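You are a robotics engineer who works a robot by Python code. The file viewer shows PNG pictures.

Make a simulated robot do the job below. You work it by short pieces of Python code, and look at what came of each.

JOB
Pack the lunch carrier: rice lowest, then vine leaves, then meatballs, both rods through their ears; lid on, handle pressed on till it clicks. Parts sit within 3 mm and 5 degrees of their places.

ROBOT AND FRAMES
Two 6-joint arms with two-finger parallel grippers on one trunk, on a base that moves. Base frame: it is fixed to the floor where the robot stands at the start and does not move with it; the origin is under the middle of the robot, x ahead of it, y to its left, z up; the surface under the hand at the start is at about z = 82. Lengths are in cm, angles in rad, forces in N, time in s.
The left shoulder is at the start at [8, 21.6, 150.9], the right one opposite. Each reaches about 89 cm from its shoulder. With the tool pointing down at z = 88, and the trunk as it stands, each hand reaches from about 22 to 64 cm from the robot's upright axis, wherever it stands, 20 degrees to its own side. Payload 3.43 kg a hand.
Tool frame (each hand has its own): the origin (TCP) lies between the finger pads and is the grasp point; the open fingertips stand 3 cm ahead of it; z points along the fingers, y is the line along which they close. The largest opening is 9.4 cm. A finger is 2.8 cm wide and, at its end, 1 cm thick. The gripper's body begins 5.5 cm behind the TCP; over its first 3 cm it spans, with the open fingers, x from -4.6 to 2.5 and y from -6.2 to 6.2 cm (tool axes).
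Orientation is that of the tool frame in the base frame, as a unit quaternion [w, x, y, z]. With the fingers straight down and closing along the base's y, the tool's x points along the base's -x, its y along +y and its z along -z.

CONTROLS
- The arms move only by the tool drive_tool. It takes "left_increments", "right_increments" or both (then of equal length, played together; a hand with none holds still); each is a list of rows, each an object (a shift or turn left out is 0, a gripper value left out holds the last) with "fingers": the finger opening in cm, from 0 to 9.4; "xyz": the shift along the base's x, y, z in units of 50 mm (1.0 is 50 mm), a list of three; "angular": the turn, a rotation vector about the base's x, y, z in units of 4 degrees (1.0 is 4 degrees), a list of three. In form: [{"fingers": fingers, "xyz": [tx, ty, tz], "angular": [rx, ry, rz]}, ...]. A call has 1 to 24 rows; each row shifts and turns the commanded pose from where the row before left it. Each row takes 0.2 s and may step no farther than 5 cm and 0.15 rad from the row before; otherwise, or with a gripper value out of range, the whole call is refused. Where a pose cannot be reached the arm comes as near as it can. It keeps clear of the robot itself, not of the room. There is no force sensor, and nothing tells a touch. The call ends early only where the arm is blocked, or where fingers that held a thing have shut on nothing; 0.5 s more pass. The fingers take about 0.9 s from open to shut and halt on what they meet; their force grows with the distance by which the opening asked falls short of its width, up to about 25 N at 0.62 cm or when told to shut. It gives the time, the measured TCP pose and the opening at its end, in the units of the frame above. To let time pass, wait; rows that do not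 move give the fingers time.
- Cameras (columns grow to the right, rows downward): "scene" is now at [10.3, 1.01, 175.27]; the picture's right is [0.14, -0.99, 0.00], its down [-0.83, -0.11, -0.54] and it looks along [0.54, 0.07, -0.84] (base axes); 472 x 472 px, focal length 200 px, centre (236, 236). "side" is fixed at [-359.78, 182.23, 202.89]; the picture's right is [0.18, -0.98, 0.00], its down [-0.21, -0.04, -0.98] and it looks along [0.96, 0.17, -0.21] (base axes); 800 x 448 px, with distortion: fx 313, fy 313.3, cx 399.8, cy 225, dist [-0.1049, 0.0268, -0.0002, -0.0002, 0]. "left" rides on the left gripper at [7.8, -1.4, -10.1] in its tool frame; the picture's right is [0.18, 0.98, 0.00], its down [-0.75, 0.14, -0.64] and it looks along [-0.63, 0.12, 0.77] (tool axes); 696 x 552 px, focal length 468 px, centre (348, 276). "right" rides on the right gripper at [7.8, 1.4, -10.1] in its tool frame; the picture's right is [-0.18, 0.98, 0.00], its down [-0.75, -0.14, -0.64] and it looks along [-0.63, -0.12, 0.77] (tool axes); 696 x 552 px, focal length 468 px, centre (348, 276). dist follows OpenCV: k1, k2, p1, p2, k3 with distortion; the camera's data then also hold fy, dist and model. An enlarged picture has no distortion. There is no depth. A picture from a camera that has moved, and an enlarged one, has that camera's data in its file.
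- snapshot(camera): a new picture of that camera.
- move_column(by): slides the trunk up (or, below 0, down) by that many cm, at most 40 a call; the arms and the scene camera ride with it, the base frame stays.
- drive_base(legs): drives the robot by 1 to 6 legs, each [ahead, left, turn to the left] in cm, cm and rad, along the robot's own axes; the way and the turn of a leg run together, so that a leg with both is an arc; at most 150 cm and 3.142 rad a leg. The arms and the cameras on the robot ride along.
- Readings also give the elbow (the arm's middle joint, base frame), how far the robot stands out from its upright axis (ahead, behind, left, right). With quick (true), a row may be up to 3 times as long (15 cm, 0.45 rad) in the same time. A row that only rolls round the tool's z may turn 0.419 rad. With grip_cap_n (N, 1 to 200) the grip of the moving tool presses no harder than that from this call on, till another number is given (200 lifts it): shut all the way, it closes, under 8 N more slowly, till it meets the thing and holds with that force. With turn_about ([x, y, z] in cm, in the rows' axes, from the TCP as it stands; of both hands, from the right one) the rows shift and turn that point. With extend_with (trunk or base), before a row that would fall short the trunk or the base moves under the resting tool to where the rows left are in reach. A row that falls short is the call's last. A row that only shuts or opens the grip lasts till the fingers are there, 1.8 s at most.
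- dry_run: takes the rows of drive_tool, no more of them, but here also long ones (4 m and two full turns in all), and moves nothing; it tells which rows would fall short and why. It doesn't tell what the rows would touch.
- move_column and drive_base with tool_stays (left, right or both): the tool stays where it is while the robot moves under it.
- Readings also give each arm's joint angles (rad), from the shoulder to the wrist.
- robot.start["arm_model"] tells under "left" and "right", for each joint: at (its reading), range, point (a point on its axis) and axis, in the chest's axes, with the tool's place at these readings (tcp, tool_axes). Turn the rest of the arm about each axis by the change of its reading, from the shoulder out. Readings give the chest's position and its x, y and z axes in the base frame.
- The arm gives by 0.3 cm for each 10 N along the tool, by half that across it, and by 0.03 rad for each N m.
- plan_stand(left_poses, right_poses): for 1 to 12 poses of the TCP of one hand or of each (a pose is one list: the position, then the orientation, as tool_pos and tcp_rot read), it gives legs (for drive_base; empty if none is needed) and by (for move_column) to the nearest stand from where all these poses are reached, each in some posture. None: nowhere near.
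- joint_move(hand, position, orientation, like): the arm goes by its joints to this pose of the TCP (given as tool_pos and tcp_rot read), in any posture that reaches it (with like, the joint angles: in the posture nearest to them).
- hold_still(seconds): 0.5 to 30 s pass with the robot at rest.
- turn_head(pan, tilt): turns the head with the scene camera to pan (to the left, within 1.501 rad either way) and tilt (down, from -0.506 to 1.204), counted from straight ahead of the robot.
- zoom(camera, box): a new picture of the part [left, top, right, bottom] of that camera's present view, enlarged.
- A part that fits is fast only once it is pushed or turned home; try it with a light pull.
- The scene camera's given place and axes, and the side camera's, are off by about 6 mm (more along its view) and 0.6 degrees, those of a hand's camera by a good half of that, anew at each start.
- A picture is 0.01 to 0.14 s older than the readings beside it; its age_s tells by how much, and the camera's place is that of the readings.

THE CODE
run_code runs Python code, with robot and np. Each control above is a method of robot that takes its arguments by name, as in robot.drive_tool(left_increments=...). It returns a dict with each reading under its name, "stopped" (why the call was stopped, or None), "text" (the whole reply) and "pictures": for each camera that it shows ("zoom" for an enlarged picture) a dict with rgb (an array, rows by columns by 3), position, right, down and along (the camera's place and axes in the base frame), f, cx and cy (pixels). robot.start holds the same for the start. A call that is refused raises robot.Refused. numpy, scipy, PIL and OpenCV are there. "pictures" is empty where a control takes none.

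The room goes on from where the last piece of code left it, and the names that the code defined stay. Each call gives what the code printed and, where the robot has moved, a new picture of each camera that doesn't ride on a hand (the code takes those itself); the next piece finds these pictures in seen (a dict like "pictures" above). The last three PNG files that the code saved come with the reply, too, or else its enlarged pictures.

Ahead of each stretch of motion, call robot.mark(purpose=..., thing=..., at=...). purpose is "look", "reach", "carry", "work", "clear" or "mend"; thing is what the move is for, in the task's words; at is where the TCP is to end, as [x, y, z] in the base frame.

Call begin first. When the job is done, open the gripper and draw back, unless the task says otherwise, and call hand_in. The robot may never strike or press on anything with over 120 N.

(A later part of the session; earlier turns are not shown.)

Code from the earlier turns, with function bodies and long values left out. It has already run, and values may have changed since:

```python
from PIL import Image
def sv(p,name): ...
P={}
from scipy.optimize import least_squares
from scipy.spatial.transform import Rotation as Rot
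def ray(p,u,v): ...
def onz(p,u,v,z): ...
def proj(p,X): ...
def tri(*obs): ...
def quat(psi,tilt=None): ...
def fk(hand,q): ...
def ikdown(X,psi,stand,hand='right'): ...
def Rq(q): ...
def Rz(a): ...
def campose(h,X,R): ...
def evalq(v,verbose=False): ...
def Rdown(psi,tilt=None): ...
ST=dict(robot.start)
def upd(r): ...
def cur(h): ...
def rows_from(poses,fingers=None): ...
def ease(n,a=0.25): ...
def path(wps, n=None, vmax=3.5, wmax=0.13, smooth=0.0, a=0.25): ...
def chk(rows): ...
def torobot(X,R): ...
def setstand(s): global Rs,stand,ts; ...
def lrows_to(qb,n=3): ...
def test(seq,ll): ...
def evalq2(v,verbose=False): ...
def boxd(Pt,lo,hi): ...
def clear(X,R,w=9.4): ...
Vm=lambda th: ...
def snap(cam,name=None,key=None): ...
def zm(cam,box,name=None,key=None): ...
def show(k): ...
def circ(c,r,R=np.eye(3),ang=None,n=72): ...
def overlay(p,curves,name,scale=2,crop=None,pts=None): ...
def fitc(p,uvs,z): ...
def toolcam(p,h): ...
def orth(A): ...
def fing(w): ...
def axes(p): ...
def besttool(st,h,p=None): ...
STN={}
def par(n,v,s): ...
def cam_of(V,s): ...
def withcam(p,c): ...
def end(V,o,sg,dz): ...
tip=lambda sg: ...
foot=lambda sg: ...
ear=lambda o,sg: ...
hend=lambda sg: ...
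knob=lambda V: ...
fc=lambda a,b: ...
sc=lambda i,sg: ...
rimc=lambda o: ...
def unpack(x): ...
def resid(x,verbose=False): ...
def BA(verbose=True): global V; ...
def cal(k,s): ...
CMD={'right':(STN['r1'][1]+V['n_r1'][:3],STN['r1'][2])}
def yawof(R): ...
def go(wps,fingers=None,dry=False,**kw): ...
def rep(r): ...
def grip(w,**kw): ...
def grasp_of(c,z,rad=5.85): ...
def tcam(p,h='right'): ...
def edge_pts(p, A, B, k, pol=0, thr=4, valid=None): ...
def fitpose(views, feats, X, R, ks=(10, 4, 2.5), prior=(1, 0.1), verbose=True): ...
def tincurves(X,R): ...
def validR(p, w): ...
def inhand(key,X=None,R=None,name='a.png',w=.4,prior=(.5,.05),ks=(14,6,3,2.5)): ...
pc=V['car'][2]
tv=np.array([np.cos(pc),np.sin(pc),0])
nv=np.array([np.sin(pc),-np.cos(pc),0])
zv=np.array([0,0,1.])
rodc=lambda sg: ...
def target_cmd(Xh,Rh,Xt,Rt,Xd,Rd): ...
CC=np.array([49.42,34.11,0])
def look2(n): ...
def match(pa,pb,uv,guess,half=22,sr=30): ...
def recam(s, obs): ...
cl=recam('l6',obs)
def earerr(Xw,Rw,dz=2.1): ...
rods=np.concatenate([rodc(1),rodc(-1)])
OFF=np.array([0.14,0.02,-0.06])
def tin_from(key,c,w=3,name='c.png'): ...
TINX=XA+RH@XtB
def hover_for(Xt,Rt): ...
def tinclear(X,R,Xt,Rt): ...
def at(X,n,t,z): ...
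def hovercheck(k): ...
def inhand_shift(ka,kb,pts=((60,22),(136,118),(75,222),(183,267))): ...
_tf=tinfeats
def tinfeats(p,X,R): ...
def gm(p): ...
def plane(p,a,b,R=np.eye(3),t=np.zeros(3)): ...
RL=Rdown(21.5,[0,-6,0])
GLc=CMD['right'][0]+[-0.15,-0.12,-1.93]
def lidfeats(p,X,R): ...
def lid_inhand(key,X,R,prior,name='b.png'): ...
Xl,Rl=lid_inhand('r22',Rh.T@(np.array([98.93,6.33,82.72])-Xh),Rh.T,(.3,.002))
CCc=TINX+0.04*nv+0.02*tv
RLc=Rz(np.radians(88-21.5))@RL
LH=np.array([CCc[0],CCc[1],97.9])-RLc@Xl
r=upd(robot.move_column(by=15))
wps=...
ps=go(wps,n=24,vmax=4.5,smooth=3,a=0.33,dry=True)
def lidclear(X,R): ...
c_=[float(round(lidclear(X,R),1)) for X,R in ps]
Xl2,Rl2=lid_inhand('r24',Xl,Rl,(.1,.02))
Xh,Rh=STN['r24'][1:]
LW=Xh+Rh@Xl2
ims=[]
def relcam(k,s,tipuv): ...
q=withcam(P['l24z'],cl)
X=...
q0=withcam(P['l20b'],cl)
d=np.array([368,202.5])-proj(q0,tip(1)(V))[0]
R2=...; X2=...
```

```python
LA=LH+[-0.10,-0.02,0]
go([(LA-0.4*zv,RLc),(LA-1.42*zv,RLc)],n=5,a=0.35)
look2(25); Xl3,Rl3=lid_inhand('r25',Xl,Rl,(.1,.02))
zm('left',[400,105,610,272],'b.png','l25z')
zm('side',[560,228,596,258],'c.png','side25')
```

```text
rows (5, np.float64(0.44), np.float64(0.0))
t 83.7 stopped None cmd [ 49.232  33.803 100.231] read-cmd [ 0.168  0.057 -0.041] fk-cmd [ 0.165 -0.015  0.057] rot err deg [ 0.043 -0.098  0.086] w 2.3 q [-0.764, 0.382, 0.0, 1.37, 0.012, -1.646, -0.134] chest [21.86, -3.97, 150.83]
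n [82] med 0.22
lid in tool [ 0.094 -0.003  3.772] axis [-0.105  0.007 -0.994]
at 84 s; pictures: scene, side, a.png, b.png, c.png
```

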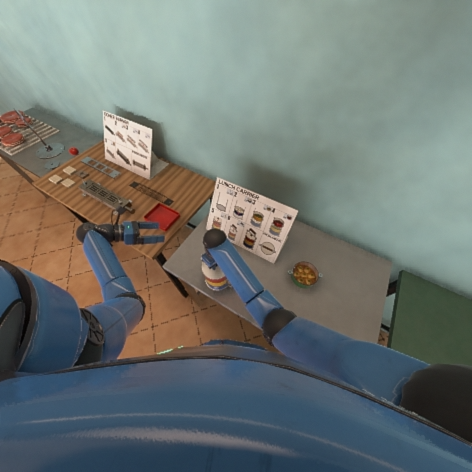

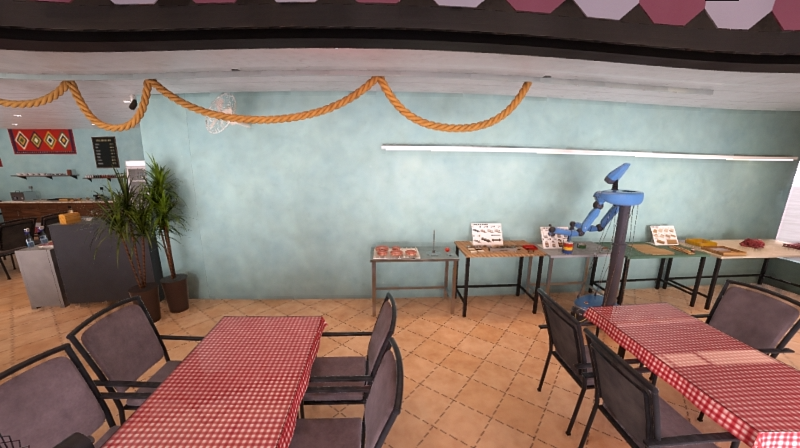

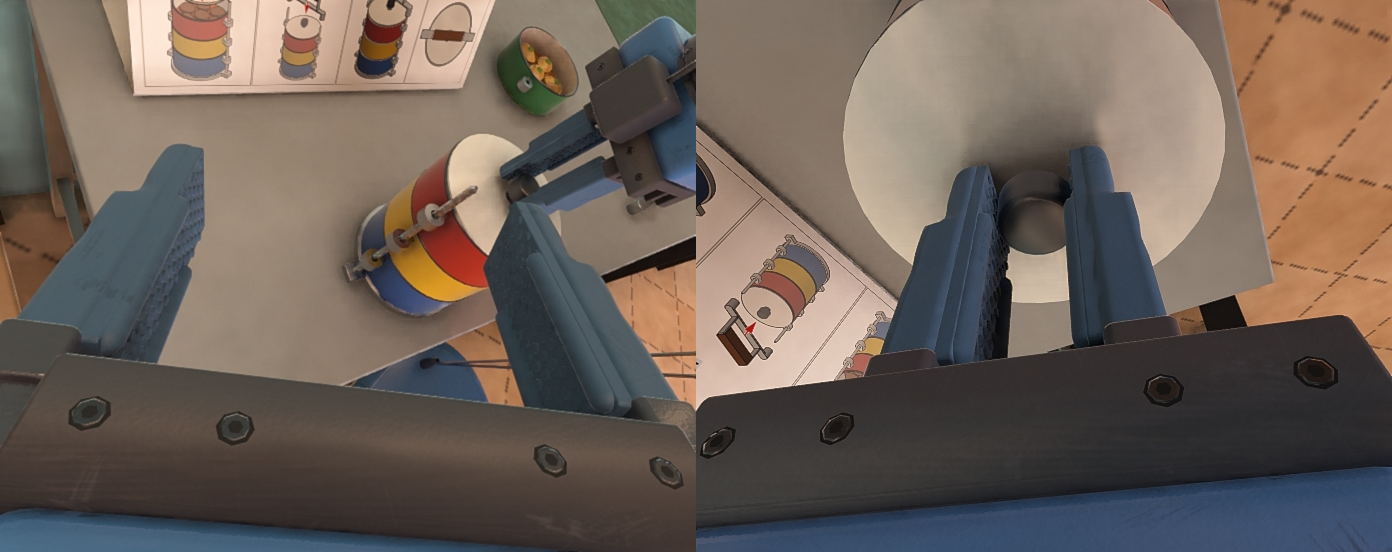

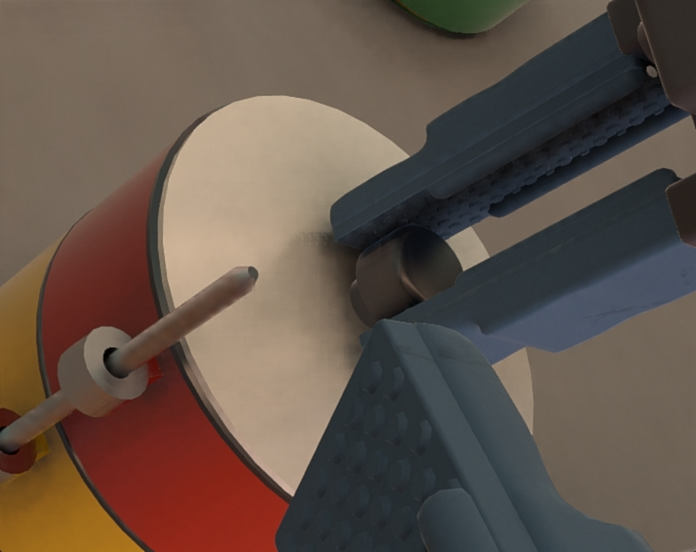

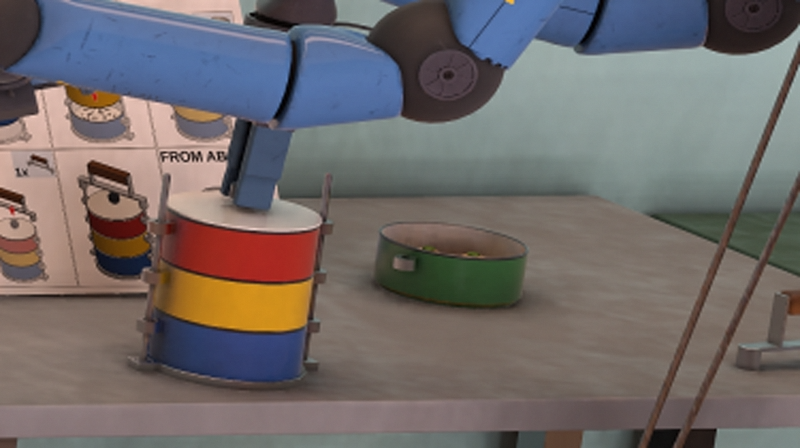

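```python
Image.fromarray(np.hstack([P['s20han']['rgb'],P['s21han']['rgb']])).save('a.png'); sv(P['l20h'],'b.png')
zm('side',[594,241,616,255],'c.png','side26')
SA=(21.8,-3.95,0.639)
def tocur(X,R,s):
    d=SA[2]-s[2]; return Rz(d)@(np.array(X,float)-[s[0],s[1],0])+[SA[0],SA[1],0],Rz(d)@R
def test2(poses,s):
    wp=[CMD['right']]+[tocur(X,R,s) for X,R in poses]
    t=robot.dry_run(right_increments=rows_from(wp))['text']
    return 'ok' if 'every row' in t else t[28:150]
hp=[([49.4,34.1,105],Rdown(100)),([58,10,100],Rdown(105)),([62.5,-21.5,98],Rdown(111.5)),([61.4,-18.6,89],Rdown(111.5)),([61.4,-18.6,97],Rdown(111.5)),([59,5,102],Rdown(108)),([58,26,107],Rdown(102)),([49.4,34.1,110],Rdown(102)),([49.4,34.1,104],Rdown(102))]
for s in [SA,(17,-1,0.5),(18,-2,0.52),(17,-4,0.55),(16,-4,0.58),(15,-4,0.639),(14,-5,0.639),(16,-6,0.6)]:
    print(s,test2(hp,s), ikdown([49.4,34.1,110],102,(*s,150.85))[0][[0,5]])
```

```text
(21.8, -3.95, 0.639)  row 3, 4, 5, 6 (row 3: the arm would meet the robot's body; short by 10.3 cm and 0.035 rad; another posture of the arm re [-0.768 -1.99 ]
(17, -1, 0.5) ok [-0.779 -1.969]
(18, -2, 0.52) ok [-0.786 -1.963]
(17, -4, 0.55) ok [-0.753 -1.93 ]
(16, -4, 0.58) ok [-0.71  -1.938]
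(15, -4, 0.639) ok [-0.641 -1.959]
(14, -5, 0.639) ok [-0.629 -1.933]
(16, -6, 0.6) ok [-0.703 -1.905]
at 84 s; pictures: scene, side, a.png, b.png, c.png
```

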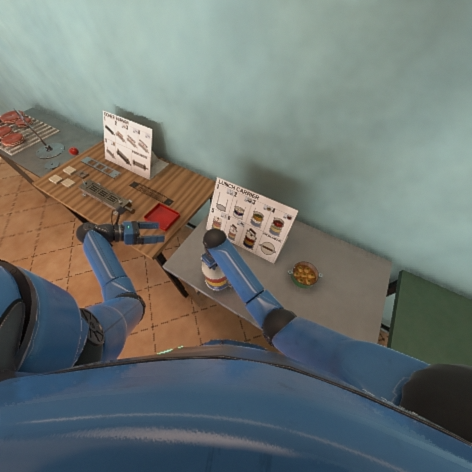

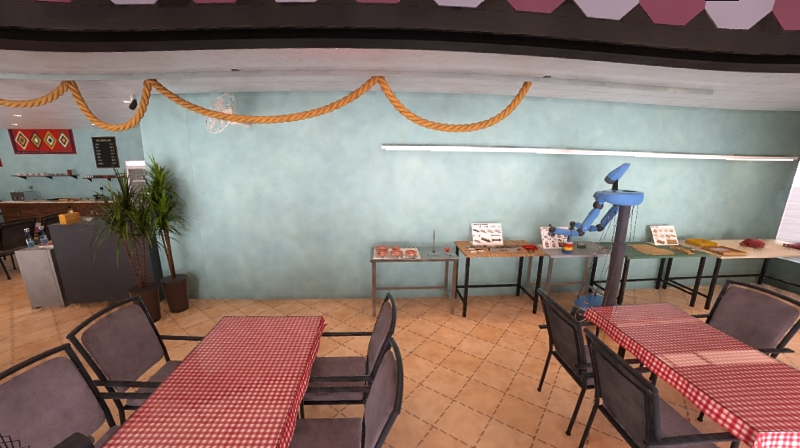

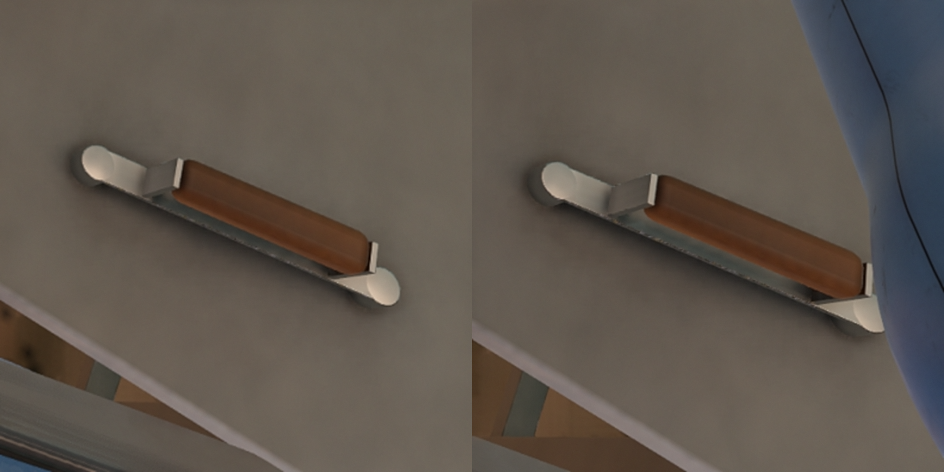

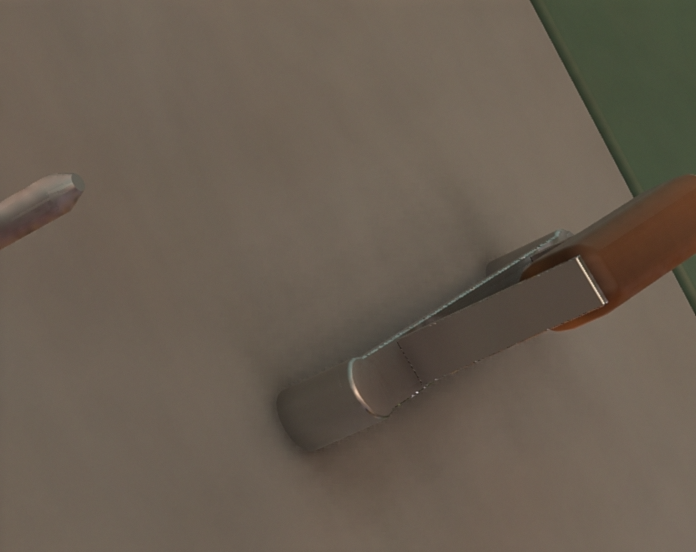

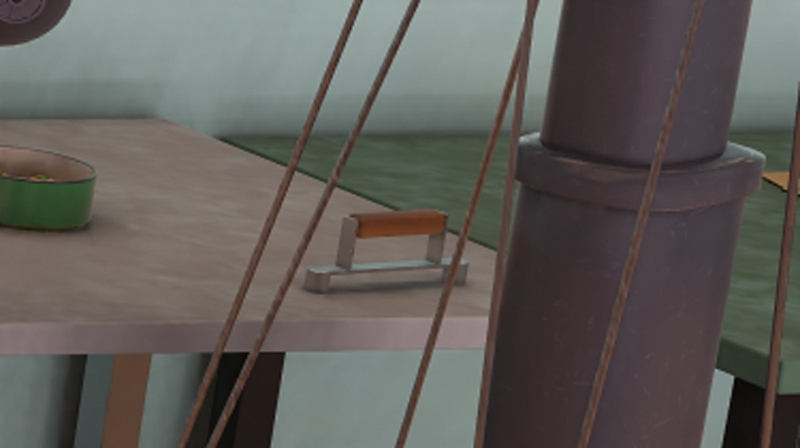

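```python
q=cal('rhan','r0'); hc=np.array([*V['han'][:2],0]); ha=V['han'][2]; Rha=Rz(ha)
for z_ in(88,88.4,88.8):
    A=np.array([Rha.T@(onz(q,u,v,z_)-hc) for u,v in[(459,199),(469,193),(507,253),(498,259),(97,444),(106,438),(149,484),(141,491)]])
    print(z_,A[:4].mean(0),A[4:].mean(0),np.abs(A[:,:2]-A[:,:2].mean(0)).T)
go([(LA-1.72*zv,RLc)],n=2)
up=at(LA,0,0,105)
robot.mark(purpose='clear',thing='lid',at=up.tolist())
grip(5.0)
go([(up,RLc)],vmax=2,a=0.4)
GH=np.array([hc[0],hc[1],88.9]); RHn=Rdown(np.degrees(ha)-0.1)
robot.mark(purpose='reach',thing='handle',at=GH.tolist())
dW=np.array([-7.4,-0.3,0]); dB=Rz(-0.639)@dW
before=besttool(ST,'right')
r=upd(robot.drive_base(legs=[[float(dB[0]),float(dB[1]),0.0]])); print(r['robot x, y, heading'],r['stopped'])
look2(27)
after=STN['r27'][1:]
dyaw=Rot.from_matrix(after[1]@before[1].T).as_rotvec()[2]
CMD['right']=(after[0]-OFF,Rz(dyaw)@CMD['right'][1]); rep(r)
zm('left',[330,20,640,266],'b.png','l27z')
```

```text
88 [ 4.563 -0.248 88.   ] [-5.063 -0.25  88.   ] [[4.69  4.917 4.932 4.715 4.964 4.695 4.66  4.934]
 [0.699 0.687 0.69  0.693 0.688 0.686 0.672 0.706]]
88.4 [ 4.632 -0.144 88.4  ] [-4.85  -0.146 88.4  ] [[4.619 4.843 4.857 4.644 4.889 4.624 4.59  4.859]
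 [0.688 0.677 0.679 0.682 0.677 0.676 0.662 0.695]]
88.8 [ 4.701 -0.04  88.8  ] [-4.636 -0.042 88.8  ] [[4.548 4.769 4.783 4.573 4.815 4.554 4.52  4.785]
 [0.678 0.667 0.669 0.672 0.667 0.666 0.651 0.685]]
rows (2, np.float64(0.15), np.float64(0.0))
t 84.2 stopped None cmd [49.232 33.803 99.931] read-cmd [0.168 0.057 0.209] fk-cmd [ 0.15  -0.054  0.195] rot err deg [0.091 0.119 0.22 ] w 2.3 q [-0.763, 0.382, 0.0, 1.365, 0.016, -1.642, -0.136] chest [21.86, -4.03, 150.8]
t 85.0 stopped None cmd [49.232 33.803 99.931] read-cmd [ 0.138 -0.083  0.029] fk-cmd [ 0.047 -0.082  0.057] rot err deg [-0.034 -0.025  0.209] w 4.95 q [-0.763, 0.38, 0.0, 1.363, 0.014, -1.639, -0.136] chest [21.71, -3.97, 150.82]
rows (5, np.float64(1.69), np.float64(0.0))
t 86.5 stopped None cmd [ 49.232  33.803 105.   ] read-cmd [ 0.188 -0.013 -0.01 ] fk-cmd [ 0.097 -0.095 -0.002] rot err deg [0.272 0.091 0.227] w 5.0 q [-0.763, 0.398, 0.0, 1.496, 0.016, -1.785, -0.134] chest [21.81, -4.02, 150.75]
[14.43, -4.53, 0.642] None
t 88.2 stopped None cmd [ 41.388  33.508 105.078] read-cmd [ 0.172  0.112 -0.088] fk-cmd [ 0.11  -0.126 -0.048] rot err deg [ 0.119 -0.085  0.22 ] w 5.0 q [-0.763, 0.398, 0.0, 1.492, 0.016, -1.785, -0.134] chest [13.93, -4.34, 150.84]
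at 88 s; pictures: scene, side, a.png, b.png
```

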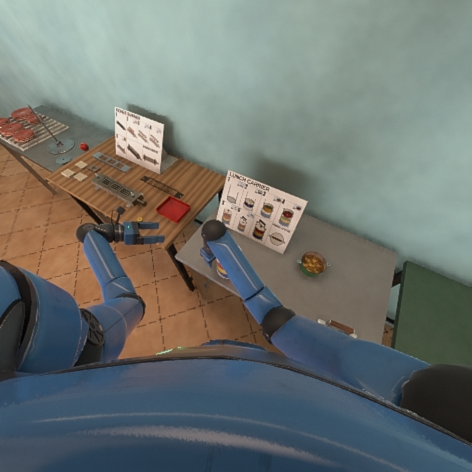

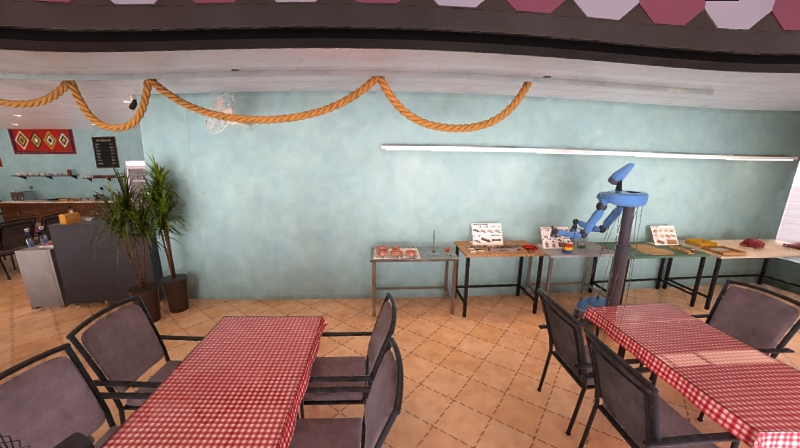

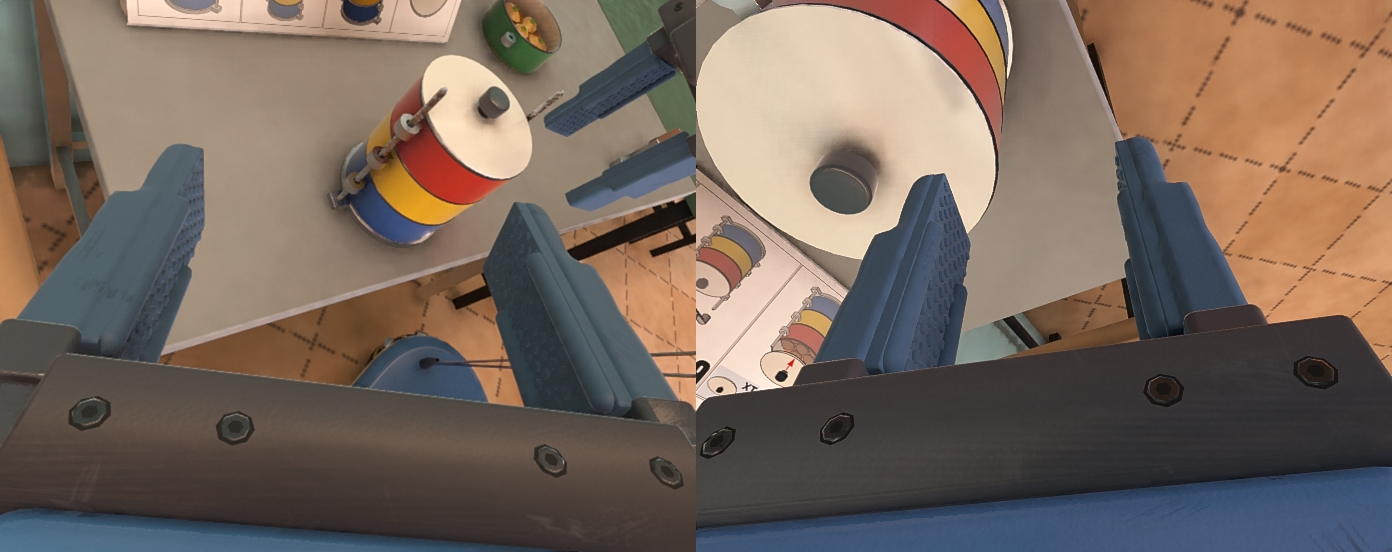

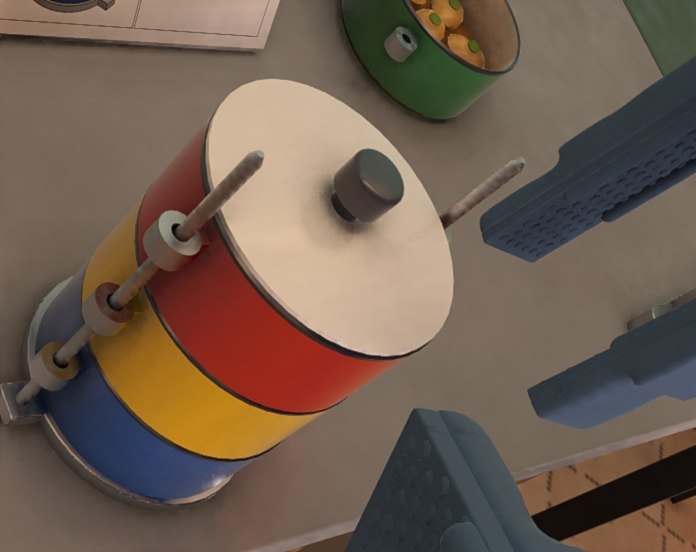

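```python
setstand((14.0,-4.35,0.641,150.85))
GH=np.array([hc[0]+0.03,hc[1]+0.04,89.2])
wps=[(np.array([45.5,19,103]),Rdown(96,[0,-3,0])),(GH-OFF+[-1.5,4,7],RHn),(GH-OFF+5*zv,RHn)]
ps=go(wps,vmax=4.3,smooth=4,a=0.33,dry=True); c_=[float(round(clear(X,R,5),1)) for X,R in ps]; print(c_)
assert min(c_)>2
go(wps,vmax=4.3,smooth=4,a=0.33)
look2(28)
zm('right',[170,0,520,300],'b.png','r28z')
zm('left',[420,45,580,172],'c.png','l28t'); zm('scene',[195,228,255,288],None,'s28base')
```

```text
rows (20, np.float64(4.25), np.float64(0.037))
every row is in reach
[6.7, 7.0, 6.5, 5.2, 3.9, 3.2, 3.4, 6.4, 10.2, 13.4, 16.5, 19.9, 23.6, 27.4, 31.1, 34.4, 37.0, 39.0, 40.5, 41.4, 41.7]
rows (20, np.float64(4.25), np.float64(0.037))
t 92.7 stopped None cmd [ 61.318 -18.593  94.26 ] read-cmd [ 0.482 -0.027 -0.17 ] fk-cmd [ 0.587 -0.178 -0.112] rot err deg [-0.05  -0.001  0.151] w 5.0 q [0.705, -0.202, 0.0, 1.894, 0.0, -1.691, -2.014] chest [14.34, -4.37, 150.7]
at 93 s; pictures: scene, side, a.png, b.png, c.png
```

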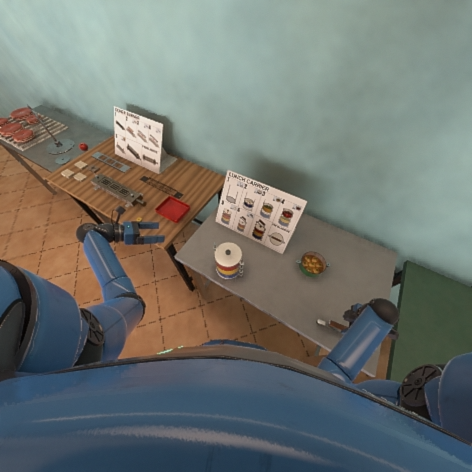

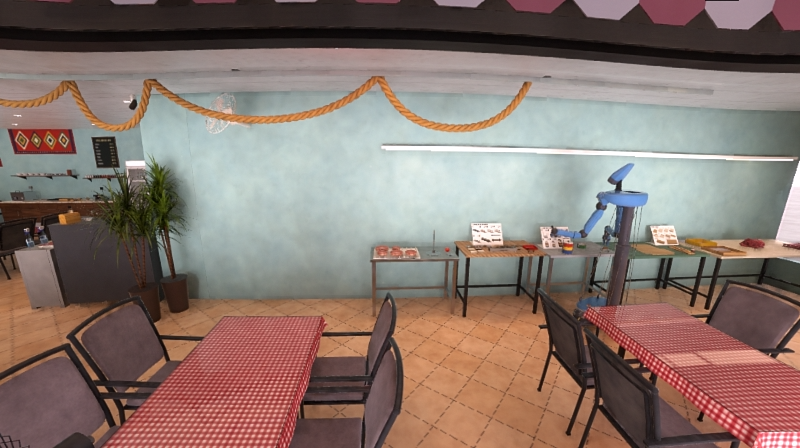

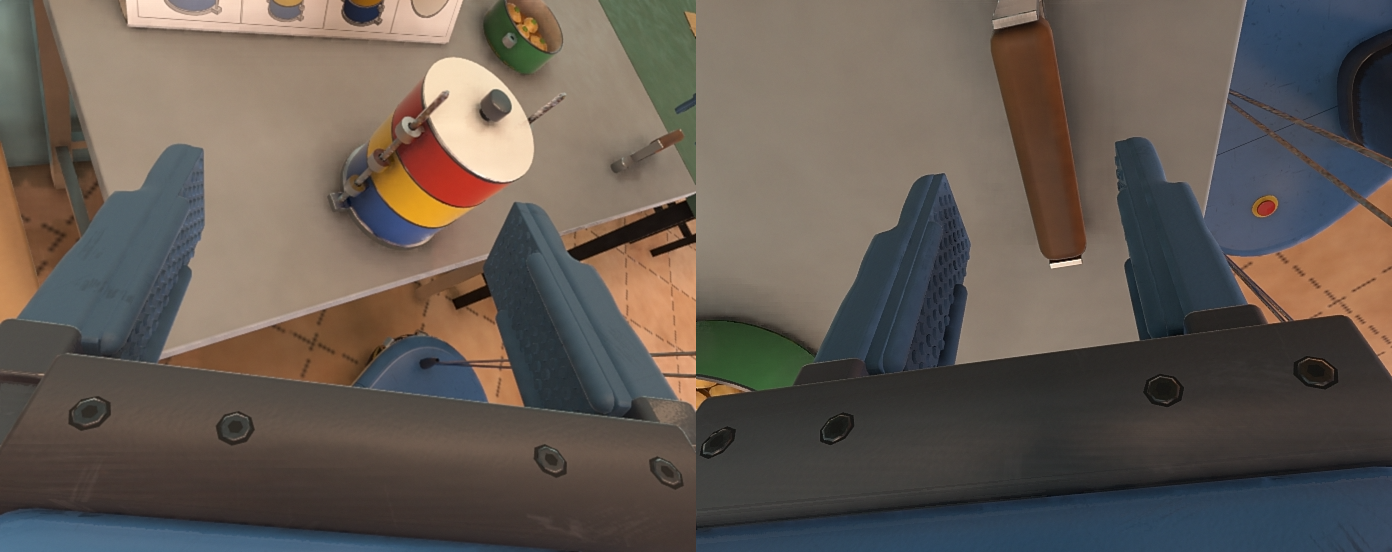

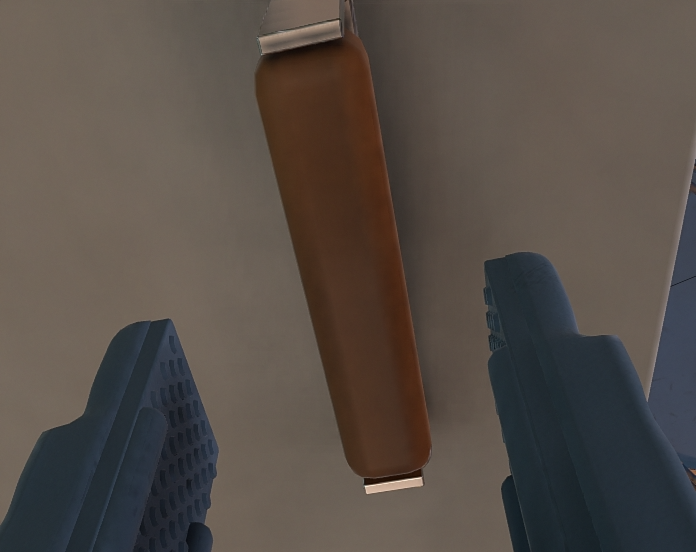

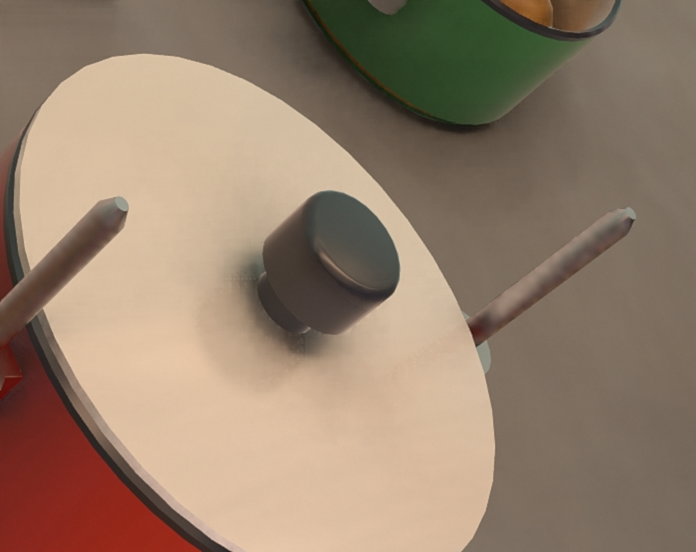

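```python
PZ=88.85-84.29   # post tops above the socket tops
def postpts(sg,a=4.66): return np.array([[sg*a+dx,dy,PZ] for dx,dy in((-.12,-.67),(-.12,.67),(.12,.67),(.12,-.67))])
def fit_han(p,uvR,uvL,X0,R0,prior=(.5,.003)):
    A=np.r_[postpts(-1),postpts(1)] if uvL is not None else postpts(-1); uv=np.array(uvR+(uvL or []),float)
    sig=np.r_[np.broadcast_to(prior[0],3),np.broadcast_to(prior[1],3)]
    f=lambda x:np.r_[(proj(p,A@(Rot.from_rotvec(x[3:]).as_matrix()@R0).T+X0+x[:3])-uv).ravel()/1.2,x/sig]
    r=least_squares(f,np.zeros(6)); X=X0+r.x[:3];R=Rot.from_rotvec(r.x[3:]).as_matrix()@R0
    print('handle in tool',X,'rot',np.degrees(Rot.from_matrix(R@Rdown(0)).as_rotvec()),'res',r.fun[:-6].round(1)); return X,R
Xh,Rh=STN['r28'][1:]
X0=Rh.T@(hc+[0,0,84.29]-Xh); print(X0)
Xn,Rn=fit_han(tcam(P['r28z']),[(258,38),(339,19),(342,37),(261,56)],[(365,486),(422,477),(424,485),(366,494)],X0,Rh.T@Rha,prior=([.5,.5,.2],[.002,.002,.02]))
print('world',Xh+Rh@Xn)
q=cal('l28t','l28'); print(proj(q,tip(1)(V)),proj(q,tip(-1)(V)),onz(q,121,204,99.82),onz(q,630,213,99.82),tip(1)(V),tip(-1)(V))
sv(P['s28base'],'a.png')
```

```text
[-0.217  0.325  9.828]
handle in tool [-0.051  0.253  9.9  ] rot [ 0.048 -0.014 -0.155] res [-0.6  0.3  0.2  1.   0.2 -0.2  0.1 -1.1 -0.5 -0.   0.4 -0.1  0.   0.1  0.2 -0. ]
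world [ 61.557 -18.741  84.217]
[[125.829 207.247]] [[634.857 215.432]] [47.922 41.224 99.82 ] [50.961 27.172 99.82 ] [47.878 41.136 99.822] [50.932 27.038 99.822]
at 93 s; pictures: a.png
```

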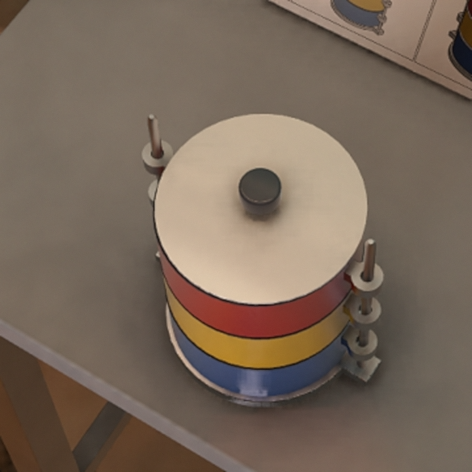

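```python
GHc=CMD['right'][0]+Rh@[-0.05,0.25,0]-5.1*zv; RHg=Rz(np.radians(.15))@CMD['right'][1]
r=go([(GHc+2.5*zv,RHg),(GHc,RHg)],vmax=1.4,a=0.4,smooth=0.8)
assert r['stopped'] is None and ST['right_tool_pos'][2]-GHc[2]<0.15
look2(29); zm('right',[150,30,560,380],'b.png','r29z')
grip(0)
look2(30); zm('right',[150,30,560,380],'c.png','r30z'); zm('left',[580,100,696,192],'b.png','l30h')
```

```text
rows (7, np.float64(1.22), np.float64(0.001))
t 94.5 stopped None cmd [ 61.067 -18.638  89.16 ] read-cmd [ 0.333  0.028 -0.03 ] fk-cmd [ 0.426 -0.105 -0.192] rot err deg [-0.044  0.088  0.001] w 5.0 q [0.705, -0.201, 0.0, 1.731, 0.0, -1.532, -2.014] chest [14.35, -4.37, 150.69]
t 96.0 stopped None cmd [ 61.067 -18.638  89.16 ] read-cmd [ 0.433 -0.002 -0.11 ] fk-cmd [ 0.432 -0.054 -0.219] rot err deg [-0.046  0.03  -0.027] w 2.39 q [0.703, -0.202, 0.0, 1.731, 0.0, -1.529, -2.011] chest [14.35, -4.38, 150.69]
at 96 s; pictures: scene, side, a.png, c.png, b.png
```

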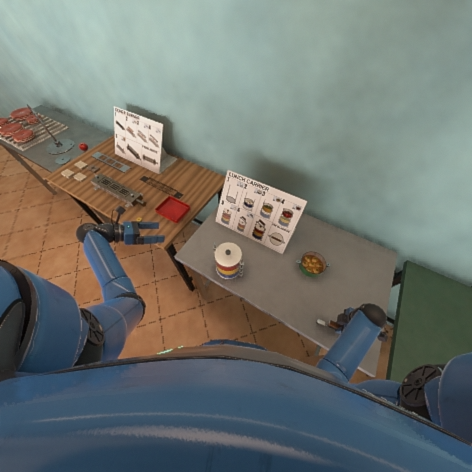

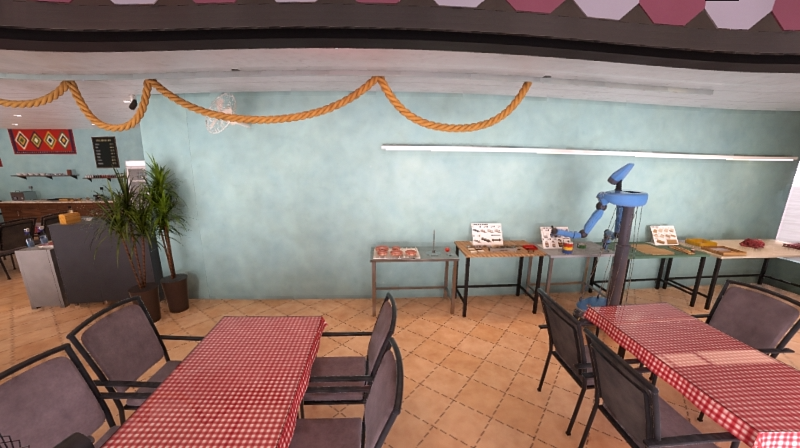

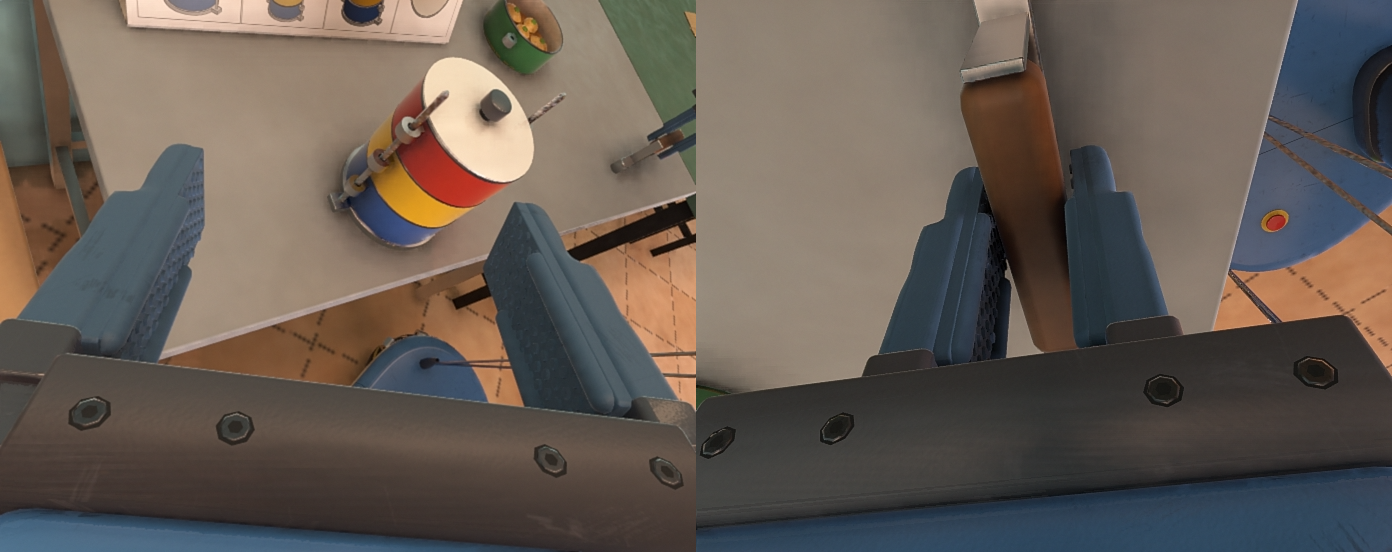

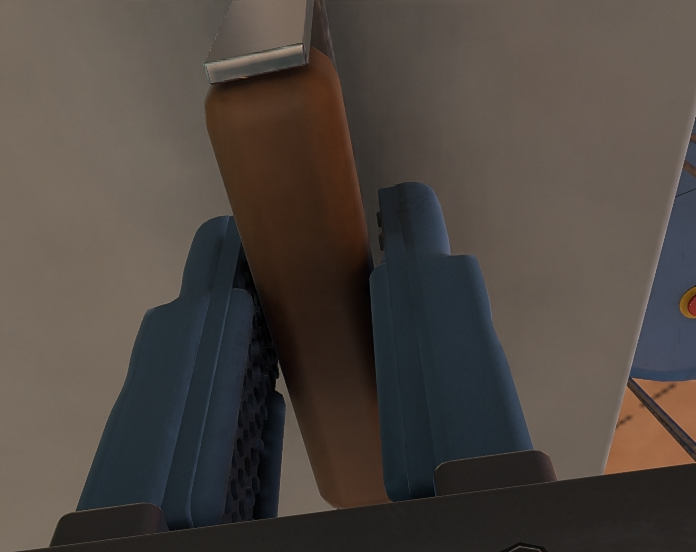

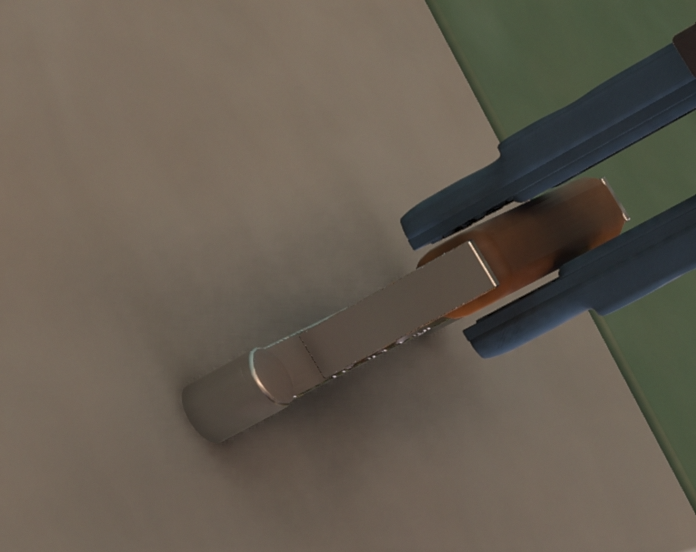

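```python
Xn2,Rn2=fit_han(tcam(P['r30z']),[(205,63),(304,44),(308,64),(209,84)],None,np.array([0,0,4.82]),Rdown(0).T,prior=([.3,.3,.06],[.002,.002,.002]))
print(match(P['r29z'],P['r30z'],(255,60),np.array([255,60.]),half=56,sr=12))
p=tcam(P['r29z'])
for z_ in(0.8,1.3,1.8): print(z_,onz(p,226,190,z_),onz(p,357,190,z_))
zm('right',[250,130,440,280],'a.png','r30c'); sv(P['r29z'],'b.png')
zm('side',[594,238,616,255],'c.png')
```

```text
handle in tool [0.073 0.034 4.787] rot [-0.001  0.007  0.018] res [-0.1  1.3 -0.5  0.2 -0.5 -0.7  1.1 -0.9]
(array([258.325,  62.951]), 0.99)
0.8 [ 2.846 -1.002  0.8  ] [2.456 1.011 0.8  ]
1.3 [ 2.634 -1.123  1.3  ] [2.225 0.983 1.3  ]
1.8 [ 2.421 -1.244  1.8  ] [1.994 0.954 1.8  ]
at 96 s; pictures: a.png, b.png, c.png
```

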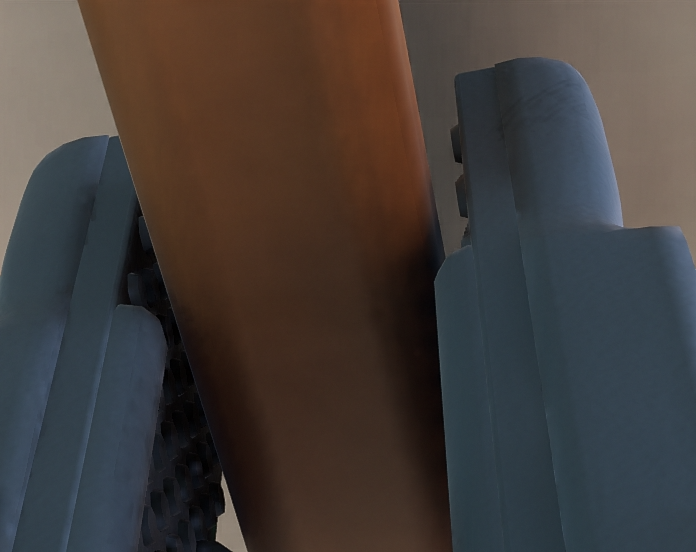

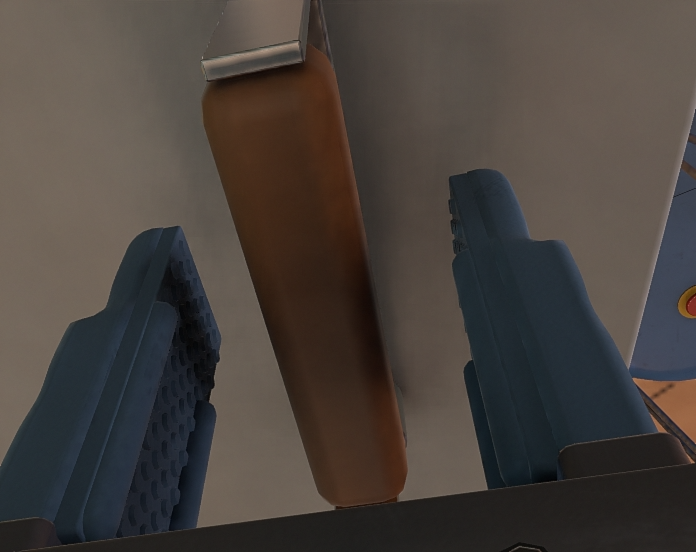

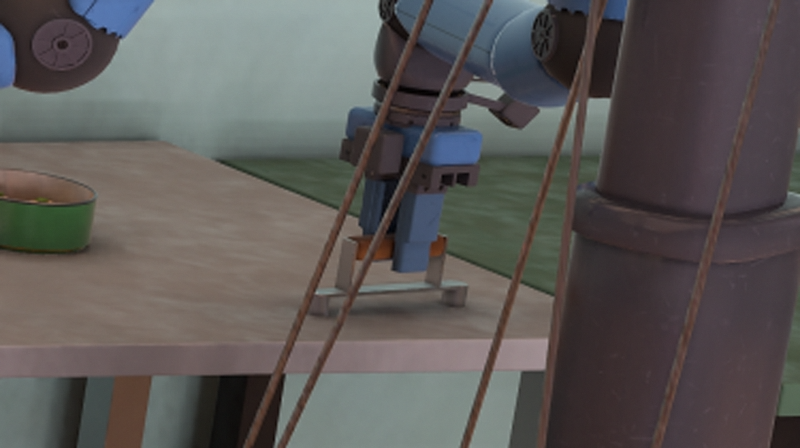

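```python
def onplane(p,u,v,ax,val):
    o,d=ray(p,u,v); return o+d*(val-o[ax])/d[ax]
p=tcam(P['r30c'])
for uv in[(470,246),(437,272),(117,306),(165,335),(457,73)]: print(uv,onplane(p,*uv,0,1.38))
q=cal('l20h','l20')
for uv in[(579,257),(606,304),(522,270),(556,331),(572,236),(545,246),(590,322),(622,300)]:
    o,d=ray(q,*uv); o=Rha.T@(o-hc); d=Rha.T@d; print(uv,o+d*((4.7 if uv[0] in(579,606) else 4.3)-o[0])/d[0])
zm('left',[640,115,696,165],'a.png','l30c')
```

```text
(470, 246) [1.38  1.262 0.287]
(437, 272) [1.38  1.022 0.021]
(117, 306) [ 1.38  -1.258  0.282]
(165, 335) [ 1.38  -0.866 -0.204]
(457, 73) [1.38  1.301 3.018]
(579, 257) [ 4.7   -0.858 88.55 ]
(606, 304) [ 4.7    0.495 88.529]
(522, 270) [ 4.3   -1.145 87.146]
(556, 331) [ 4.3    0.635 87.099]
(572, 236) [ 4.3   -1.389 88.503]
(545, 246) [ 4.3   -1.451 87.872]
(590, 322) [ 4.3    0.776 87.863]
(622, 300) [ 4.3    0.596 88.723]
at 96 s; pictures: a.png
```

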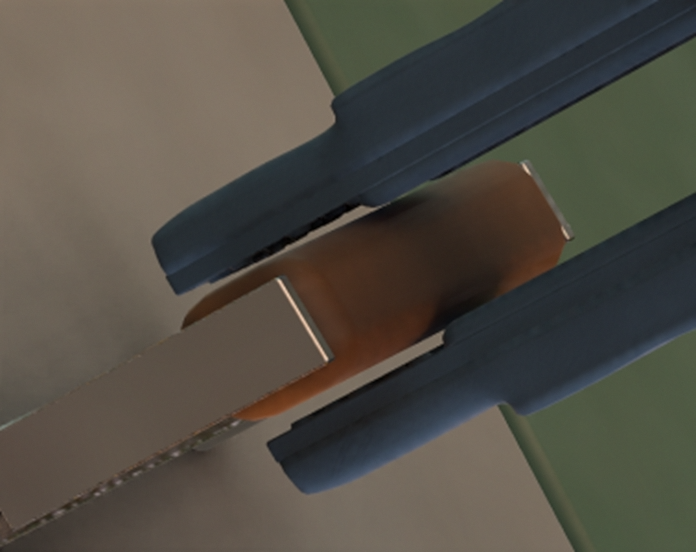

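```python
GHc2=GHc+0.4*zv+RHg@[0.06,0,0]
robot.mark(purpose='mend',thing='handle',at=(GHc2+[.4,0,-.1]).tolist())
grip(2.9)
go([(GHc2,RHg)],n=1)
grip(0)
look2(31); zm('right',[150,30,560,380],'b.png','r31z'); zm('left',[640,115,696,165],'c.png','l31c')
```

```text
t 96.8 stopped None cmd [ 61.067 -18.638  89.16 ] read-cmd [ 0.423  0.028 -0.14 ] fk-cmd [ 0.468 -0.024 -0.223] rot err deg [-0.048  0.031  0.001] w 2.86 q [0.702, -0.201, 0.0, 1.73, 0.0, -1.529, -2.011] chest [14.35, -4.37, 150.69]
rows (1, np.float64(0.4), np.float64(0.0))
t 97.3 stopped None cmd [ 61.089 -18.694  89.56 ] read-cmd [ 0.471  0.004 -0.14 ] fk-cmd [ 0.449 -0.108 -0.201] rot err deg [-0.046  0.061  0.001] w 2.86 q [0.707, -0.202, 0.0, 1.744, 0.0, -1.543, -2.016] chest [14.36, -4.37, 150.7]
t 98.1 stopped None cmd [ 61.089 -18.694  89.56 ] read-cmd [ 0.471  0.024 -0.17 ] fk-cmd [ 0.435 -0.11  -0.26 ] rot err deg [-0.047  0.059 -0.056] w 1.94 q [0.707, -0.202, 0.0, 1.742, 0.0, -1.541, -2.014] chest [14.35, -4.37, 150.7]
at 98 s; pictures: scene, side, a.png, b.png, c.png
```

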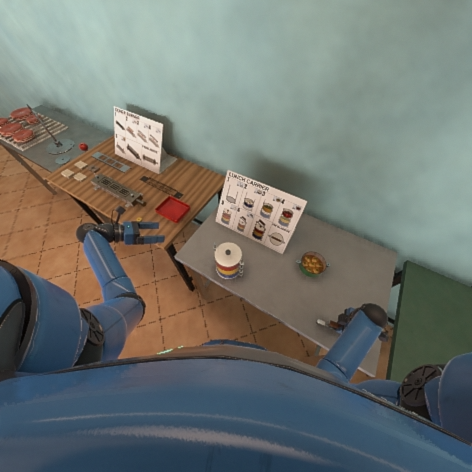

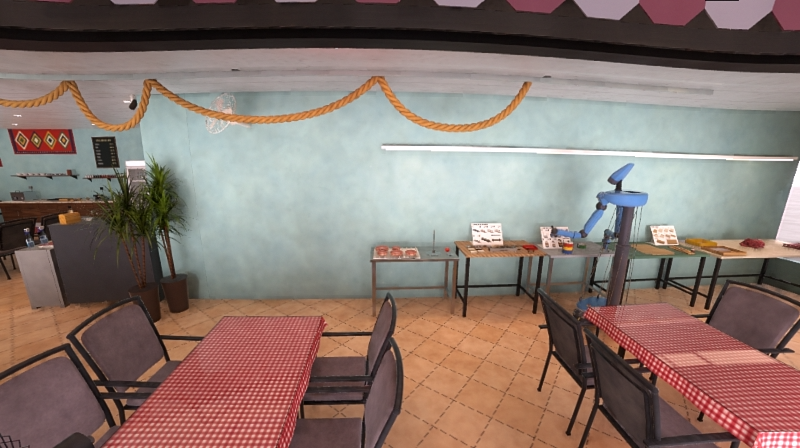

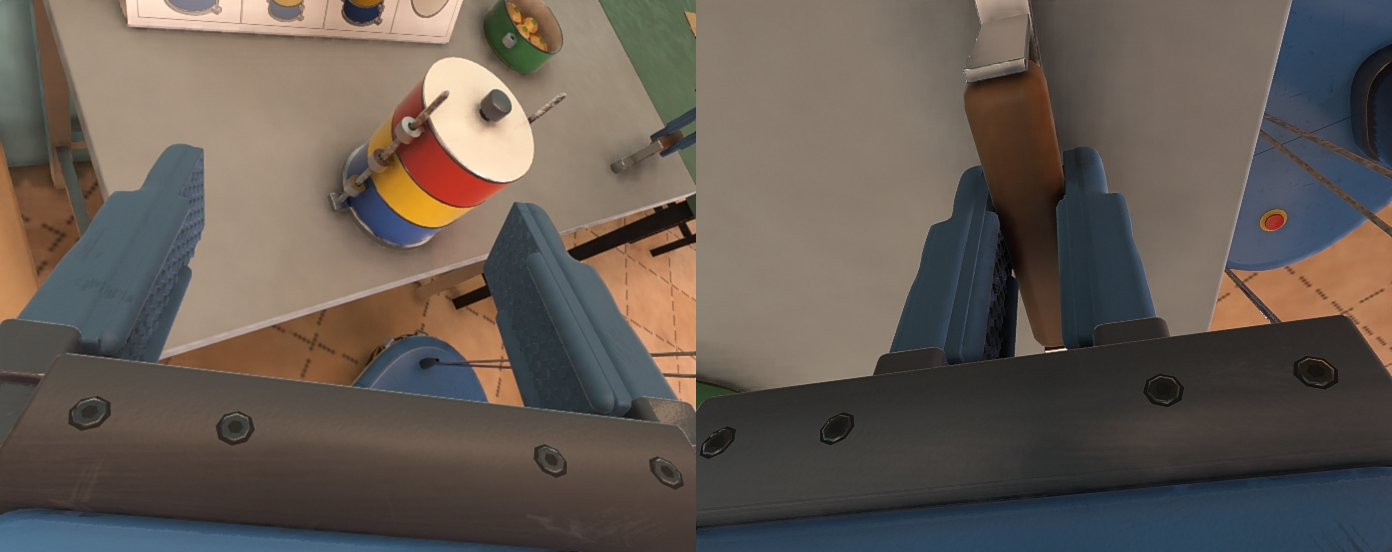

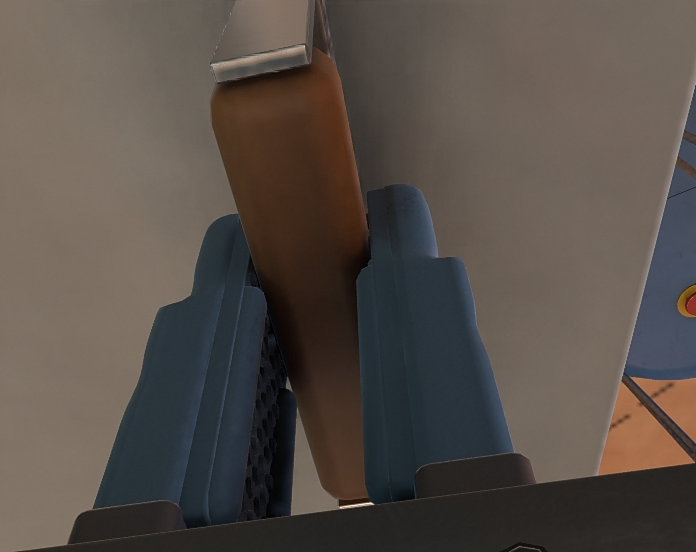

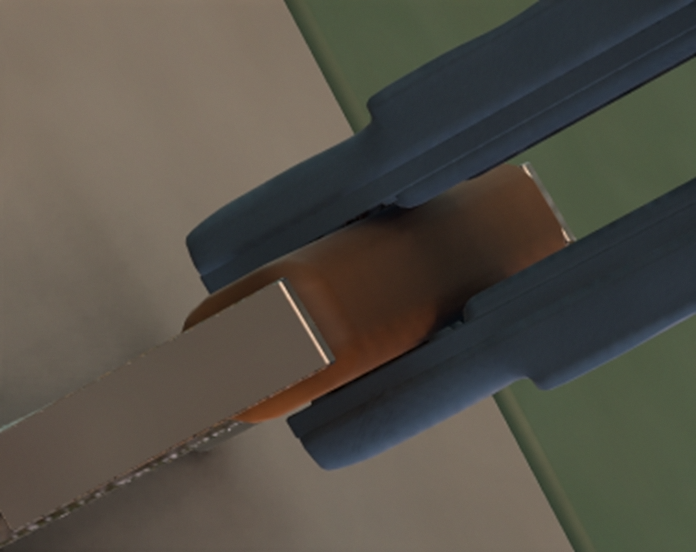

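```python
Xn,Rn=fit_han(tcam(P['r31z']),[(211,63),(307,44),(311,63),(215,83)],None,np.array([0,0,5.17]),Rdown(0).T,prior=([.3,.3,.06],[.002,.002,.002]))
Xn[1]=0.0; Rn=Rdown(0).T
OFF2=np.array([0.52,0.02,-0.15])
RHH=Rdown(np.degrees(pc)-0.12)
HH=np.array([49.48,34.17,99.82+0.75+2.27])-RHH@Xn-OFF2; print(HH)
wps=[(GHc2+6*zv,RHg),(np.array([61,6,102]),Rdown(106)),(at(HH,9,-5,108.3),RHH),(at(HH,3,0,109.3),RHH),(at(HH,0,0,109.2),RHH),(HH,RHH)]
ps=go(wps,n=24,vmax=4.2,smooth=2.5,a=0.33,dry=True)
def hanclear(X,R):
    B=np.array([[x,0,7.45] for x in np.linspace(-7.2,7.2,9)])@R.T+X+OFF2
    cyl=lambda c,r,zt:np.hypot(np.maximum(0,np.linalg.norm(B[:,:2]-c,axis=1)-r-1),np.maximum(0,B[:,2]-zt)).min()
    return min(cyl(CC[:2],6.1,97),cyl(CC[:2],1.2,98.8),cyl(tip(1)(V)[:2],.3,99.82),cyl(tip(-1)(V)[:2],.3,99.82))
c_=[float(round(hanclear(X,R),1)) for X,R in ps]; print(c_)
assert min(c_[:-4])>1.4
robot.mark(purpose='carry',thing='handle',at=(HH+OFF2).tolist())
go(wps,n=24,vmax=4.2,smooth=2.5,a=0.33)
look2(32); zm('right',[150,30,560,380],None,'r32z'); zm('left',[420,15,630,182],'b.png','l32t'); zm('side',[560,222,596,252],'c.png','side32')
print(match(P['r31z'],P['r32z'],(260,63),np.array([260,63.]),half=56,sr=12))
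```

```text
handle in tool [-0.025  0.043  5.135] rot [0.002 0.009 0.007] res [ 0.1  0.9 -0.4  0.3 -0.6 -0.3  1.  -1. ]
[ 48.965  34.126 108.125]
rows (24, np.float64(4.2), np.float64(0.016))
every row is in reach
[38.5, 38.5, 38.5, 38.5, 38.5, 37.2, 34.5, 31.3, 27.5, 23.7, 19.9, 16.3, 12.7, 9.5, 6.7, 4.0, 2.9, 3.6, 4.0, 4.3, 3.1, 1.9, 1.4, 1.0, 0.7]
rows (24, np.float64(4.2), np.float64(0.016))
t 103.7 stopped None cmd [ 48.965  34.126 108.125] read-cmd [ 0.465  0.004 -0.155] fk-cmd [ 0.42  -0.121 -0.197] rot err deg [0.176 0.032 0.313] w 1.94 q [-0.63, 0.546, 0.0, 1.354, 0.002, -1.897, -0.517] chest [14.35, -4.35, 150.69]
(array([267.19,  61.81]), 0.8)
at 104 s; pictures: scene, side, a.png, b.png, c.png
```

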